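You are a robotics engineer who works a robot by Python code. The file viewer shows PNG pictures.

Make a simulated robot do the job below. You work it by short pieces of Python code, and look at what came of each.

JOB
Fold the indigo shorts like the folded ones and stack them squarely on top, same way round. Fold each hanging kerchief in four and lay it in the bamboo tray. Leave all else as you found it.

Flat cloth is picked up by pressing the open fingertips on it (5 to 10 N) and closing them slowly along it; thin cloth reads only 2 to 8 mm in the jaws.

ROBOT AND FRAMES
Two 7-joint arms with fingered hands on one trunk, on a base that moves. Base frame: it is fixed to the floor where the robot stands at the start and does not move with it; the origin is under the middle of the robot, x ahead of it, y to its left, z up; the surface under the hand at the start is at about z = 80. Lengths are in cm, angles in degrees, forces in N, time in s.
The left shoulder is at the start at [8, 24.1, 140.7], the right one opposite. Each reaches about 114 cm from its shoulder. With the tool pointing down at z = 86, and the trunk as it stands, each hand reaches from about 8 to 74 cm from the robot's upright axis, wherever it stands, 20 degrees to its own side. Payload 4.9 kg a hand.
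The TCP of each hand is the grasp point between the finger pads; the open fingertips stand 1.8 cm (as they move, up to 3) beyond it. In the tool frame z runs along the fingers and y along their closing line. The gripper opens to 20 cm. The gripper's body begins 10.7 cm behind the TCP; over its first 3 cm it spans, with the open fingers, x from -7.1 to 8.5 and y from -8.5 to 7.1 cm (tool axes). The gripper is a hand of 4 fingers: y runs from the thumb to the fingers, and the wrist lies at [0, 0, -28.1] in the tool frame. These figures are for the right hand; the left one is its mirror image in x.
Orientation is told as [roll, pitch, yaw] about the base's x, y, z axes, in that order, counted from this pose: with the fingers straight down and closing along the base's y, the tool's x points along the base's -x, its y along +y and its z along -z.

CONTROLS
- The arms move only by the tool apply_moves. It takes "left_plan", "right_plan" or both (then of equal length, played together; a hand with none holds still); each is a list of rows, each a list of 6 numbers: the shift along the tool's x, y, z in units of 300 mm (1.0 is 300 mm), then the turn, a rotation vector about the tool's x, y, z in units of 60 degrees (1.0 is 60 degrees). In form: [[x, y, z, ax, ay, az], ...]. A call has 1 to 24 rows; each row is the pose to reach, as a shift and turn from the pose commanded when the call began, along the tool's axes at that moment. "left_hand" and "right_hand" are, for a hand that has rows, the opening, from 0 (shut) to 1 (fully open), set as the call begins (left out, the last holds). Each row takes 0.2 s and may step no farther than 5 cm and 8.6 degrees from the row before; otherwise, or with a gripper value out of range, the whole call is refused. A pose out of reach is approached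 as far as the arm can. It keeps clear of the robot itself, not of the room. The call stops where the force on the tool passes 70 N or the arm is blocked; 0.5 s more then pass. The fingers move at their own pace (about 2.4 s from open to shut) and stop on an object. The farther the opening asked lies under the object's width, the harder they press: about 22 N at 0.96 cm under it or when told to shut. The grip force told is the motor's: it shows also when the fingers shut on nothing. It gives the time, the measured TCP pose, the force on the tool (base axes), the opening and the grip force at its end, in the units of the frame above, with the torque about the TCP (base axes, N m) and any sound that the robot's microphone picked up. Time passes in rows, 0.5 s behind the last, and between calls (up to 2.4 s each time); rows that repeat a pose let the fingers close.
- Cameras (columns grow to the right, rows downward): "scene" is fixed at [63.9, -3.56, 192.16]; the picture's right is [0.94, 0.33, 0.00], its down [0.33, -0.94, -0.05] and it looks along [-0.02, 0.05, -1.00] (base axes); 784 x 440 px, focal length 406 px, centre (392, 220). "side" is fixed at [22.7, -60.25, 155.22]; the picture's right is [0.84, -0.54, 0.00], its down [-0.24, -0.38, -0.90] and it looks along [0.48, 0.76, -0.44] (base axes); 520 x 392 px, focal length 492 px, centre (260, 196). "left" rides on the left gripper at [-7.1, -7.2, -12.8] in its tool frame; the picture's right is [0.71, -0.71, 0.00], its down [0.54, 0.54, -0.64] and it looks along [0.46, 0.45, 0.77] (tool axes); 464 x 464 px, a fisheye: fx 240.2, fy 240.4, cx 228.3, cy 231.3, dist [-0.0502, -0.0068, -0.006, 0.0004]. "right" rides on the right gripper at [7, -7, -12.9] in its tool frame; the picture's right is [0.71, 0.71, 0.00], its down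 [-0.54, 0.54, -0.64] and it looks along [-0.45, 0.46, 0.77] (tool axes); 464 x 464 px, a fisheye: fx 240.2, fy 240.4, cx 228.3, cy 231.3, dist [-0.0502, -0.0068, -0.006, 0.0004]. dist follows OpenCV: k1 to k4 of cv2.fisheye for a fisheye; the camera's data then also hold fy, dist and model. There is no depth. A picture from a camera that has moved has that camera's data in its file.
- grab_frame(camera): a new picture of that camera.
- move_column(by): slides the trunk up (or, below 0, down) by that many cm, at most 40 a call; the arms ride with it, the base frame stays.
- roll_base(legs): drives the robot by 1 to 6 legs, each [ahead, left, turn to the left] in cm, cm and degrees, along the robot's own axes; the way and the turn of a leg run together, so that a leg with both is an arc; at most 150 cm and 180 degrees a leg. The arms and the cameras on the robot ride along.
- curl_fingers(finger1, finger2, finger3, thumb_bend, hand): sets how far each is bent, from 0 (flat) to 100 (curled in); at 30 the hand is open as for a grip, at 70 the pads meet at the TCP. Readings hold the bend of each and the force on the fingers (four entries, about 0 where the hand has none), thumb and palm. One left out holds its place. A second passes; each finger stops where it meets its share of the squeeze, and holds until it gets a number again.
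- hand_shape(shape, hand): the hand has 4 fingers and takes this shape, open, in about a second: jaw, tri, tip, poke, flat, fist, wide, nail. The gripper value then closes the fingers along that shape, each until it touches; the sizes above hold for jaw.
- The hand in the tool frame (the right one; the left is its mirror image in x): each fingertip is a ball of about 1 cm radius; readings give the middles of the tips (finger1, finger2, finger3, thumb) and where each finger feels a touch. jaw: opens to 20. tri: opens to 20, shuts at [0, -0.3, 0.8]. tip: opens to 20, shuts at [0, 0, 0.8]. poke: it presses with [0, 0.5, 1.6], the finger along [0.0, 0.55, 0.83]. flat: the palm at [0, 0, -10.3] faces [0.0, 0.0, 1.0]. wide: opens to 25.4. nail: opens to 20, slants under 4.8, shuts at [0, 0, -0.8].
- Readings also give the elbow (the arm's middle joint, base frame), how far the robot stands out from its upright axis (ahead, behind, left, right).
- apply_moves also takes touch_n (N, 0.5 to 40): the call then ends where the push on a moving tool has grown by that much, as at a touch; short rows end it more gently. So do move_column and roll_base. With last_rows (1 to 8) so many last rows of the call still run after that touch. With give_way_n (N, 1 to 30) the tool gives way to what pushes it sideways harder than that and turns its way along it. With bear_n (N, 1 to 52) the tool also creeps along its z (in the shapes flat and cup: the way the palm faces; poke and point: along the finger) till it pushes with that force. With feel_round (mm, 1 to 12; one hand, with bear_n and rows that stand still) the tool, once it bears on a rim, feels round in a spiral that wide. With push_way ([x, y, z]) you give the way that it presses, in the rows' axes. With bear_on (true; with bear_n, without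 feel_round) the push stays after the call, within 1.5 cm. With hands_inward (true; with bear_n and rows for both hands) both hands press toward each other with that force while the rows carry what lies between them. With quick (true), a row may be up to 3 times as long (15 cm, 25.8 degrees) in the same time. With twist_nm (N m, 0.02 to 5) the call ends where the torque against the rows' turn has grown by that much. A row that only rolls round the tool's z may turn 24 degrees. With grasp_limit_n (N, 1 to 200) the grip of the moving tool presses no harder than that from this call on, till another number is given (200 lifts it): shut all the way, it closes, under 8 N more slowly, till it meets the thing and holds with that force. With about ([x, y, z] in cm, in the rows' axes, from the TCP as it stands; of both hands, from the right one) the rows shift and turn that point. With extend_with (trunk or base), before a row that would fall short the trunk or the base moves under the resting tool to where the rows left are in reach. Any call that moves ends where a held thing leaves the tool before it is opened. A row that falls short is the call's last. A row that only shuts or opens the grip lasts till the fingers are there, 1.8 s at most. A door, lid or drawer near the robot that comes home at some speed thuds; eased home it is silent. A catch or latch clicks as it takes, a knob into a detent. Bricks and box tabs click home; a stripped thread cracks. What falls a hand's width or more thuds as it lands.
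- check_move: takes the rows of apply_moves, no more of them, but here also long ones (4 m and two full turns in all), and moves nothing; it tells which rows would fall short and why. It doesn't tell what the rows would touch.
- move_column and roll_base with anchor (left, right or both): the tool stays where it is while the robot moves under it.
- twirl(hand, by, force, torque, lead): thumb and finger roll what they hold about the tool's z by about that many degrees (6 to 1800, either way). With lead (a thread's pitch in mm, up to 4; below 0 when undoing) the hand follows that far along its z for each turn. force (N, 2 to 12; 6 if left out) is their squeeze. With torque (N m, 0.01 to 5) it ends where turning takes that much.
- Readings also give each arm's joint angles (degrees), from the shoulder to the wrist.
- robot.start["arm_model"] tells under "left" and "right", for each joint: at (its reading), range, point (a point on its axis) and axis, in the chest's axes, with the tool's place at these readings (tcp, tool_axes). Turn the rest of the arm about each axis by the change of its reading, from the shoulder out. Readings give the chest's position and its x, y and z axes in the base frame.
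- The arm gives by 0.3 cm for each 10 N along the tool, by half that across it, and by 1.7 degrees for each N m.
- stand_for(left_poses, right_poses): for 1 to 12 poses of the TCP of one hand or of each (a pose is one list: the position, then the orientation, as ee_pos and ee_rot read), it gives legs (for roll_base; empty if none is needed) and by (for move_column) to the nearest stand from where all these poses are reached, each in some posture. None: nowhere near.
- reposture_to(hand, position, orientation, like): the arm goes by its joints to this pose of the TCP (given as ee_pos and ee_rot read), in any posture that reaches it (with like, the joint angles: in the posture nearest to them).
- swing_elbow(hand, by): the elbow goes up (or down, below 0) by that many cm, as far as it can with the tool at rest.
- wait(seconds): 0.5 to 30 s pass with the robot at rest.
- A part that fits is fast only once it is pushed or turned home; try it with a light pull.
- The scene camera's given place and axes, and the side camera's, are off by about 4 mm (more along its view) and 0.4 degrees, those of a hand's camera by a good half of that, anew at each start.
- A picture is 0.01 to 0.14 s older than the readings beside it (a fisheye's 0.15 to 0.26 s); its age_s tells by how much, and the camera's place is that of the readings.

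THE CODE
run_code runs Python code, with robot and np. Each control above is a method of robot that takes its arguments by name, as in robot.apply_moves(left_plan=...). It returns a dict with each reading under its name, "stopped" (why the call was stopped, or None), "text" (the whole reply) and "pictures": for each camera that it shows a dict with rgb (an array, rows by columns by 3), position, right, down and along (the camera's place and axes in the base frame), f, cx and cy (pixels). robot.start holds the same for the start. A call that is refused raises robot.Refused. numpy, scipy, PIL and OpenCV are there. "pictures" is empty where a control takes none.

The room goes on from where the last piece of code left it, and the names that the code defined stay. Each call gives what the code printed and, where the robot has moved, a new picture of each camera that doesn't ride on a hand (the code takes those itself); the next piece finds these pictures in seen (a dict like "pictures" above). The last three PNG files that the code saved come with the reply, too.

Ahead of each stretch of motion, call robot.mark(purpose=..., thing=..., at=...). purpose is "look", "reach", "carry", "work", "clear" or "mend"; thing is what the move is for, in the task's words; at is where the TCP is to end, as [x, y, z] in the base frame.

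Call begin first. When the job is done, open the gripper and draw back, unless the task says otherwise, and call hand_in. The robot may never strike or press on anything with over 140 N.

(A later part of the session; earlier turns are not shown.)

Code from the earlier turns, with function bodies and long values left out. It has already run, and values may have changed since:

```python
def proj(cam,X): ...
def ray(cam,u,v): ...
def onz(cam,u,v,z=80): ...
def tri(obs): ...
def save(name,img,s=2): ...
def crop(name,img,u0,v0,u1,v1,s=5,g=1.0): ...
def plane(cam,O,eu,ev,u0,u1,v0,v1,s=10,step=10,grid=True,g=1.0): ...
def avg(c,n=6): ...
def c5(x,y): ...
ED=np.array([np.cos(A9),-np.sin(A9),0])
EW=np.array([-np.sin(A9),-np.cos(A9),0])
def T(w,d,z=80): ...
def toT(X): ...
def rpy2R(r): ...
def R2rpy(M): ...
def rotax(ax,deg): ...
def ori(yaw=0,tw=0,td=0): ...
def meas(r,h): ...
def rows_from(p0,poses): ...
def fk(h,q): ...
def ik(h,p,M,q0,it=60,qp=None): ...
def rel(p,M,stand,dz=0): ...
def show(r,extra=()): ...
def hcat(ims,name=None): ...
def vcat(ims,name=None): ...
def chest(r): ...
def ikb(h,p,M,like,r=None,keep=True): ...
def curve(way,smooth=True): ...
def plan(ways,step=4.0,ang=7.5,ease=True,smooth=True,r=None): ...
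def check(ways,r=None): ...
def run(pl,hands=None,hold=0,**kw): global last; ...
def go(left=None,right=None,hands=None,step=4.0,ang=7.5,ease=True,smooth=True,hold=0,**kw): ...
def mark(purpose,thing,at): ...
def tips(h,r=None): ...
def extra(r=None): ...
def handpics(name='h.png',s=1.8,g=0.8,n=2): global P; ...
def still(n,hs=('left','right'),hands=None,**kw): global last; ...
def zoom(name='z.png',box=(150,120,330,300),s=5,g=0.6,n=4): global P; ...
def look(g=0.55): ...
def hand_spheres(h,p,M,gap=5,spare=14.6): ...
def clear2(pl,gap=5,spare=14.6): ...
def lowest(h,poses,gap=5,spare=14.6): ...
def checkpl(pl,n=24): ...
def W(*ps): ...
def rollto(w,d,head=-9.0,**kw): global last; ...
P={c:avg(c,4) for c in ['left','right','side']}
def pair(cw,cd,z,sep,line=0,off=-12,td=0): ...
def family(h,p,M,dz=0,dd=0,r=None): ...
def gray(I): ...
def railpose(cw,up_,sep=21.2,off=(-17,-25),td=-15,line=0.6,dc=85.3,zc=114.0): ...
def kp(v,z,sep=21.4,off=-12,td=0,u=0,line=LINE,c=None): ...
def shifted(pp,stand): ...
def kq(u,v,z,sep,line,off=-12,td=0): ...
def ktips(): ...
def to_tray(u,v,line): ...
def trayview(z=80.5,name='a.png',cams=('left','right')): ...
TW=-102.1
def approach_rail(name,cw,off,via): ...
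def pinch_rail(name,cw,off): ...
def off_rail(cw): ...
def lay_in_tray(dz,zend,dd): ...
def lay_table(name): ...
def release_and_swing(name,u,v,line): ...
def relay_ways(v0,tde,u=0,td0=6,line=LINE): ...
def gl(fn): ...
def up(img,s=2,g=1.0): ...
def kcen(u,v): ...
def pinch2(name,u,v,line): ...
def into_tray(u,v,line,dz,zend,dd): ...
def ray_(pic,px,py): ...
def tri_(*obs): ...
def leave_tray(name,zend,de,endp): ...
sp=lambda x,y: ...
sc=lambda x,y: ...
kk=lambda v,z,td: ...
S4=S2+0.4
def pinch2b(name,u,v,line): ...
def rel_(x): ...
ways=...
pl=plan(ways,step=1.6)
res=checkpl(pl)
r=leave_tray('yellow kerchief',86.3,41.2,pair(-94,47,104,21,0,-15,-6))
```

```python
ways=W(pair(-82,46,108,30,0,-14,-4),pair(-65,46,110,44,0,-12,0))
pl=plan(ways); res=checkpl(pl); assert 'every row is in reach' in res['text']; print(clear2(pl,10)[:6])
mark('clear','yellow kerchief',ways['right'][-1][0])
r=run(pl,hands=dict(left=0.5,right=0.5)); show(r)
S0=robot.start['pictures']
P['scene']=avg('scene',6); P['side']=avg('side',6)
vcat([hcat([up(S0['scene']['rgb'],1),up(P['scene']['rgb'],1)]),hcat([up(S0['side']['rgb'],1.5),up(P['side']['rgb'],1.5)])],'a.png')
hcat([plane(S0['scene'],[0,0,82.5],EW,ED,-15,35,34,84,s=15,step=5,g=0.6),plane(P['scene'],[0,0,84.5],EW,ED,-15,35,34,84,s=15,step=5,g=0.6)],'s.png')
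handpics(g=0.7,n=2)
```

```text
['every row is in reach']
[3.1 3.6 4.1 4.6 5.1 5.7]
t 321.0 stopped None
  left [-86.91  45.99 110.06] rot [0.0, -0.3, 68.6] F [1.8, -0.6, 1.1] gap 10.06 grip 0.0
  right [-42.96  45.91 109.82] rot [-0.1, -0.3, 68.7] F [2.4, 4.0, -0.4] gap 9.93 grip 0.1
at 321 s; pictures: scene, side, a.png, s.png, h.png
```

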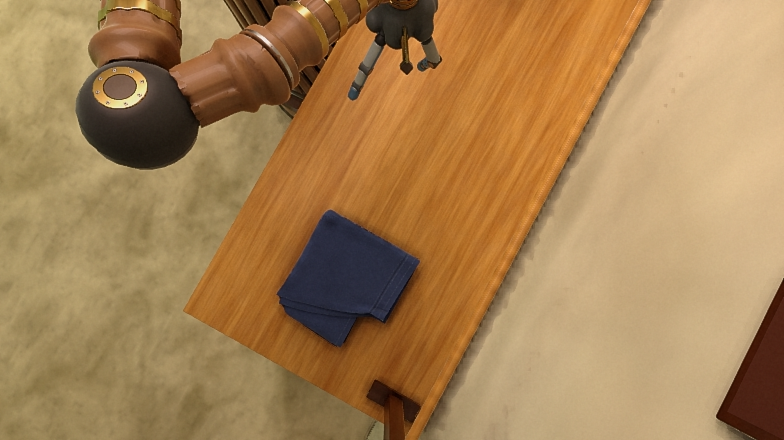

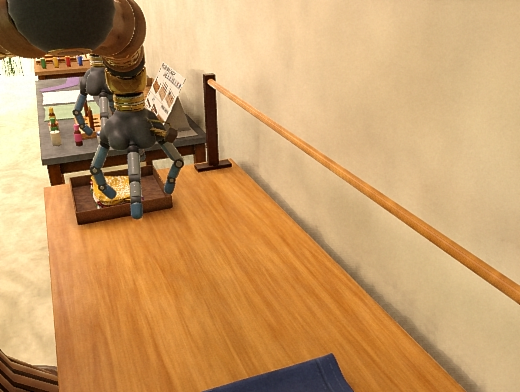

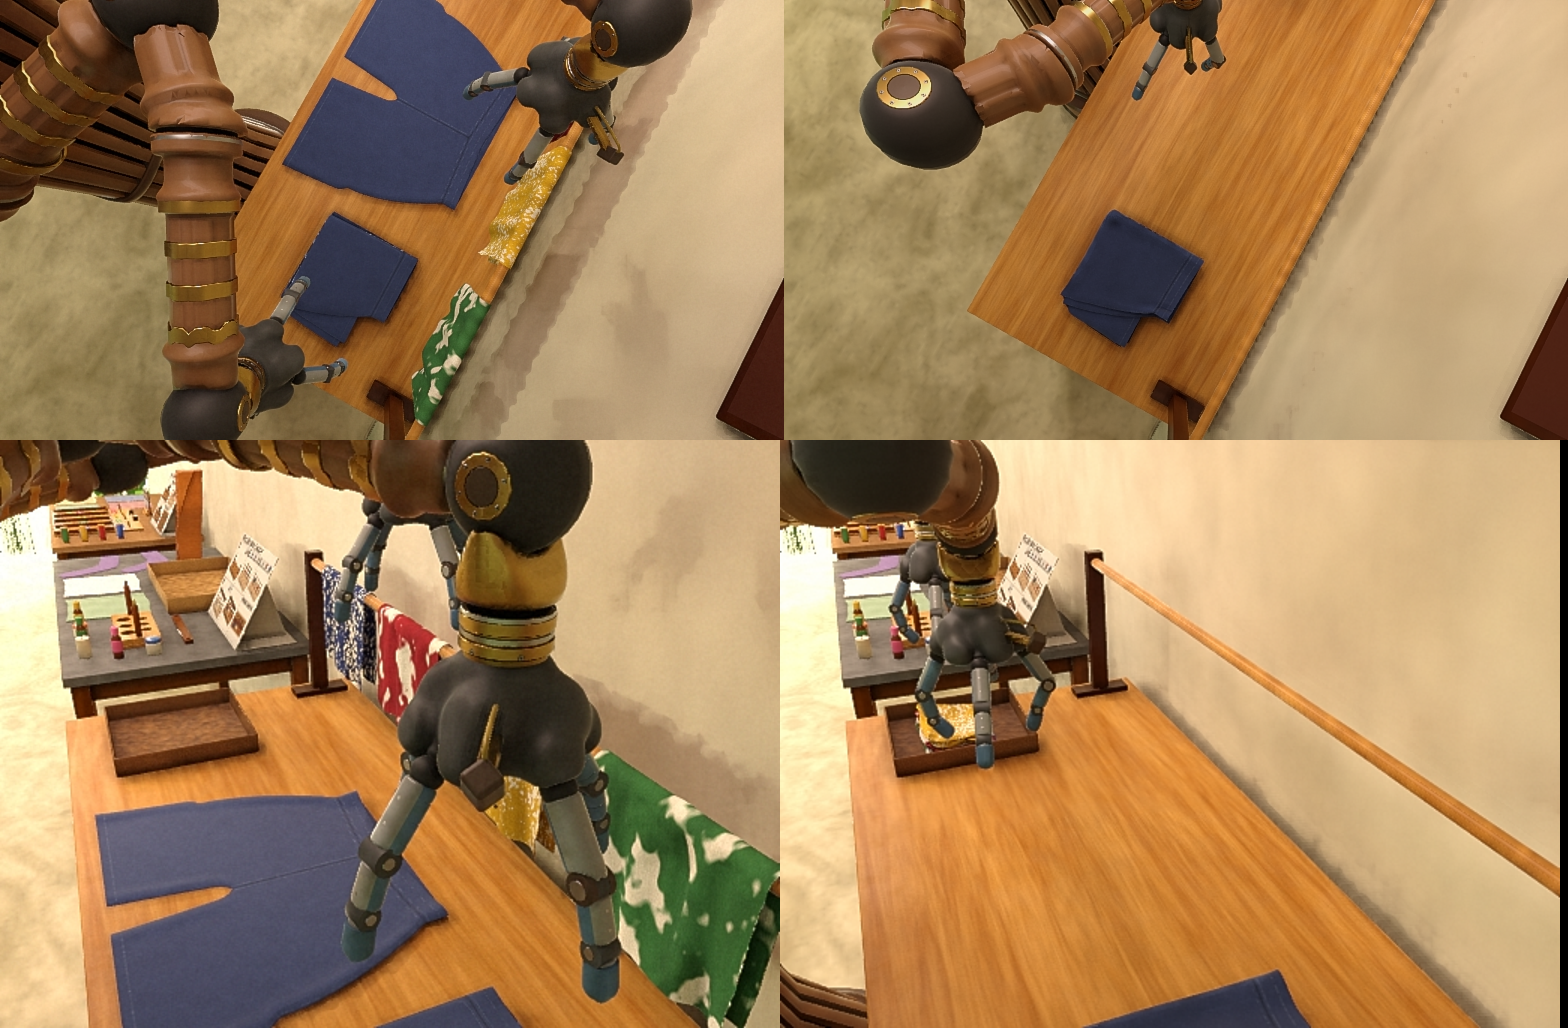

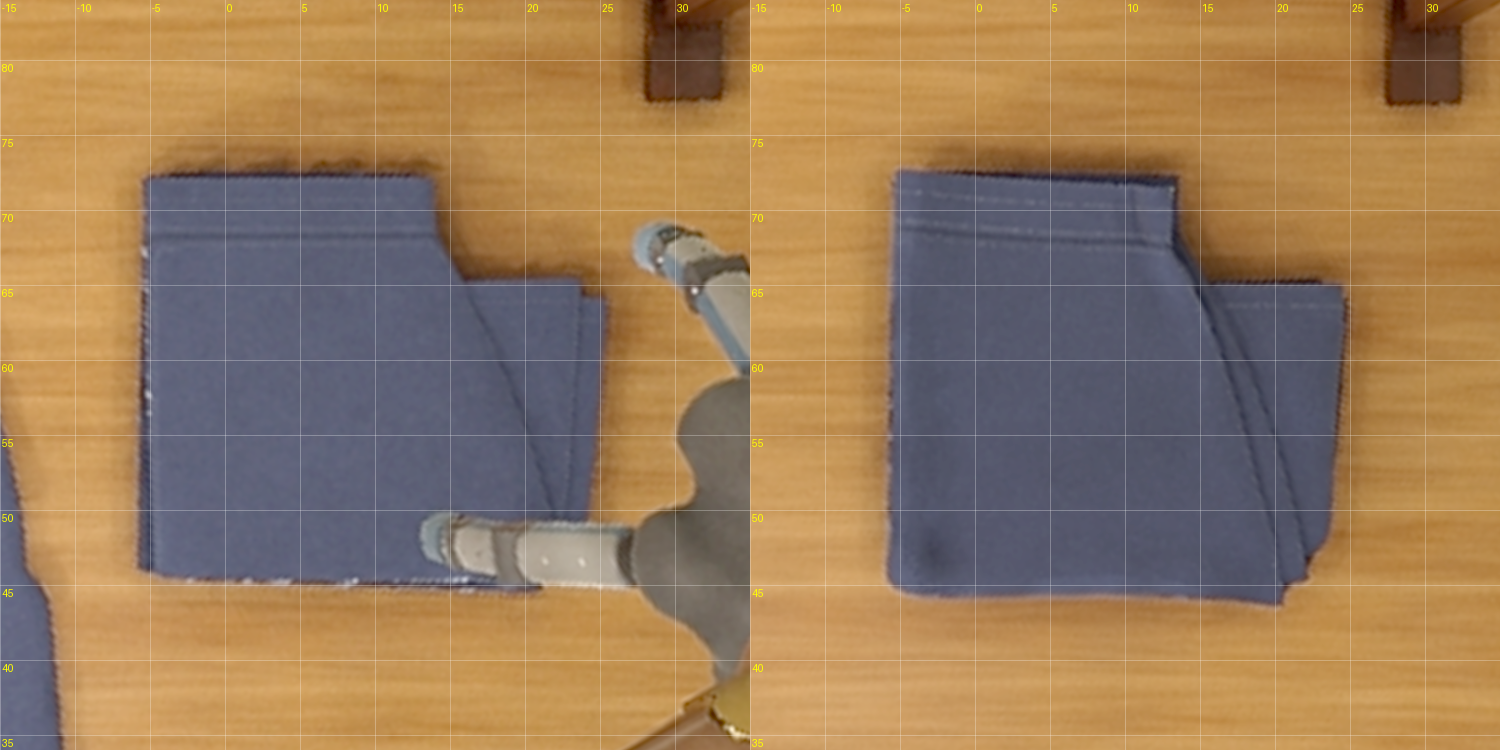

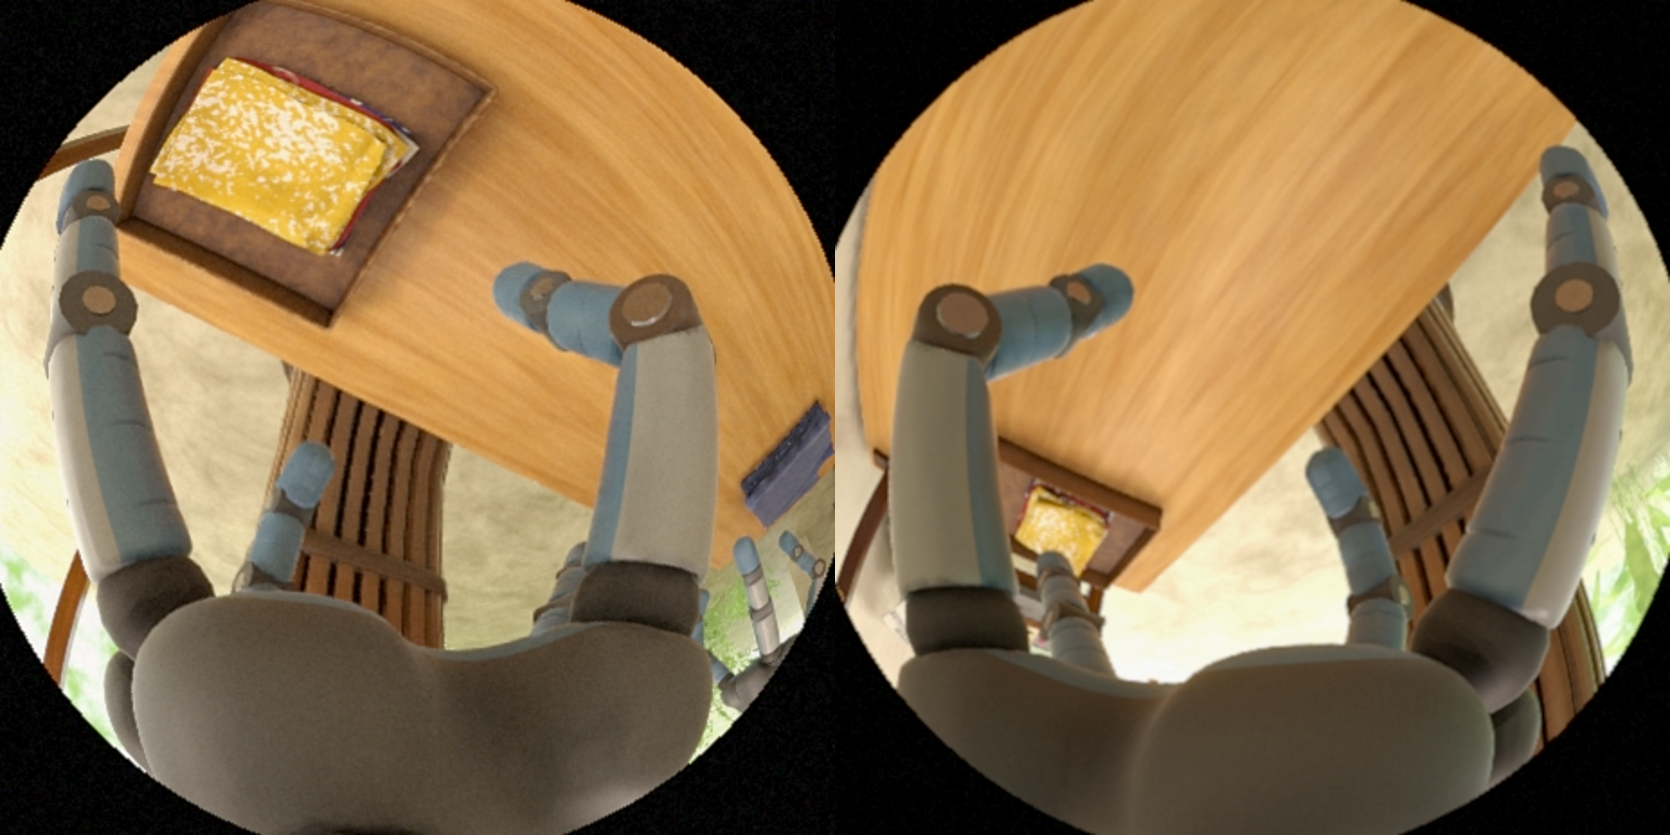

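Request:
hand_in()

```text
Handed in.
```

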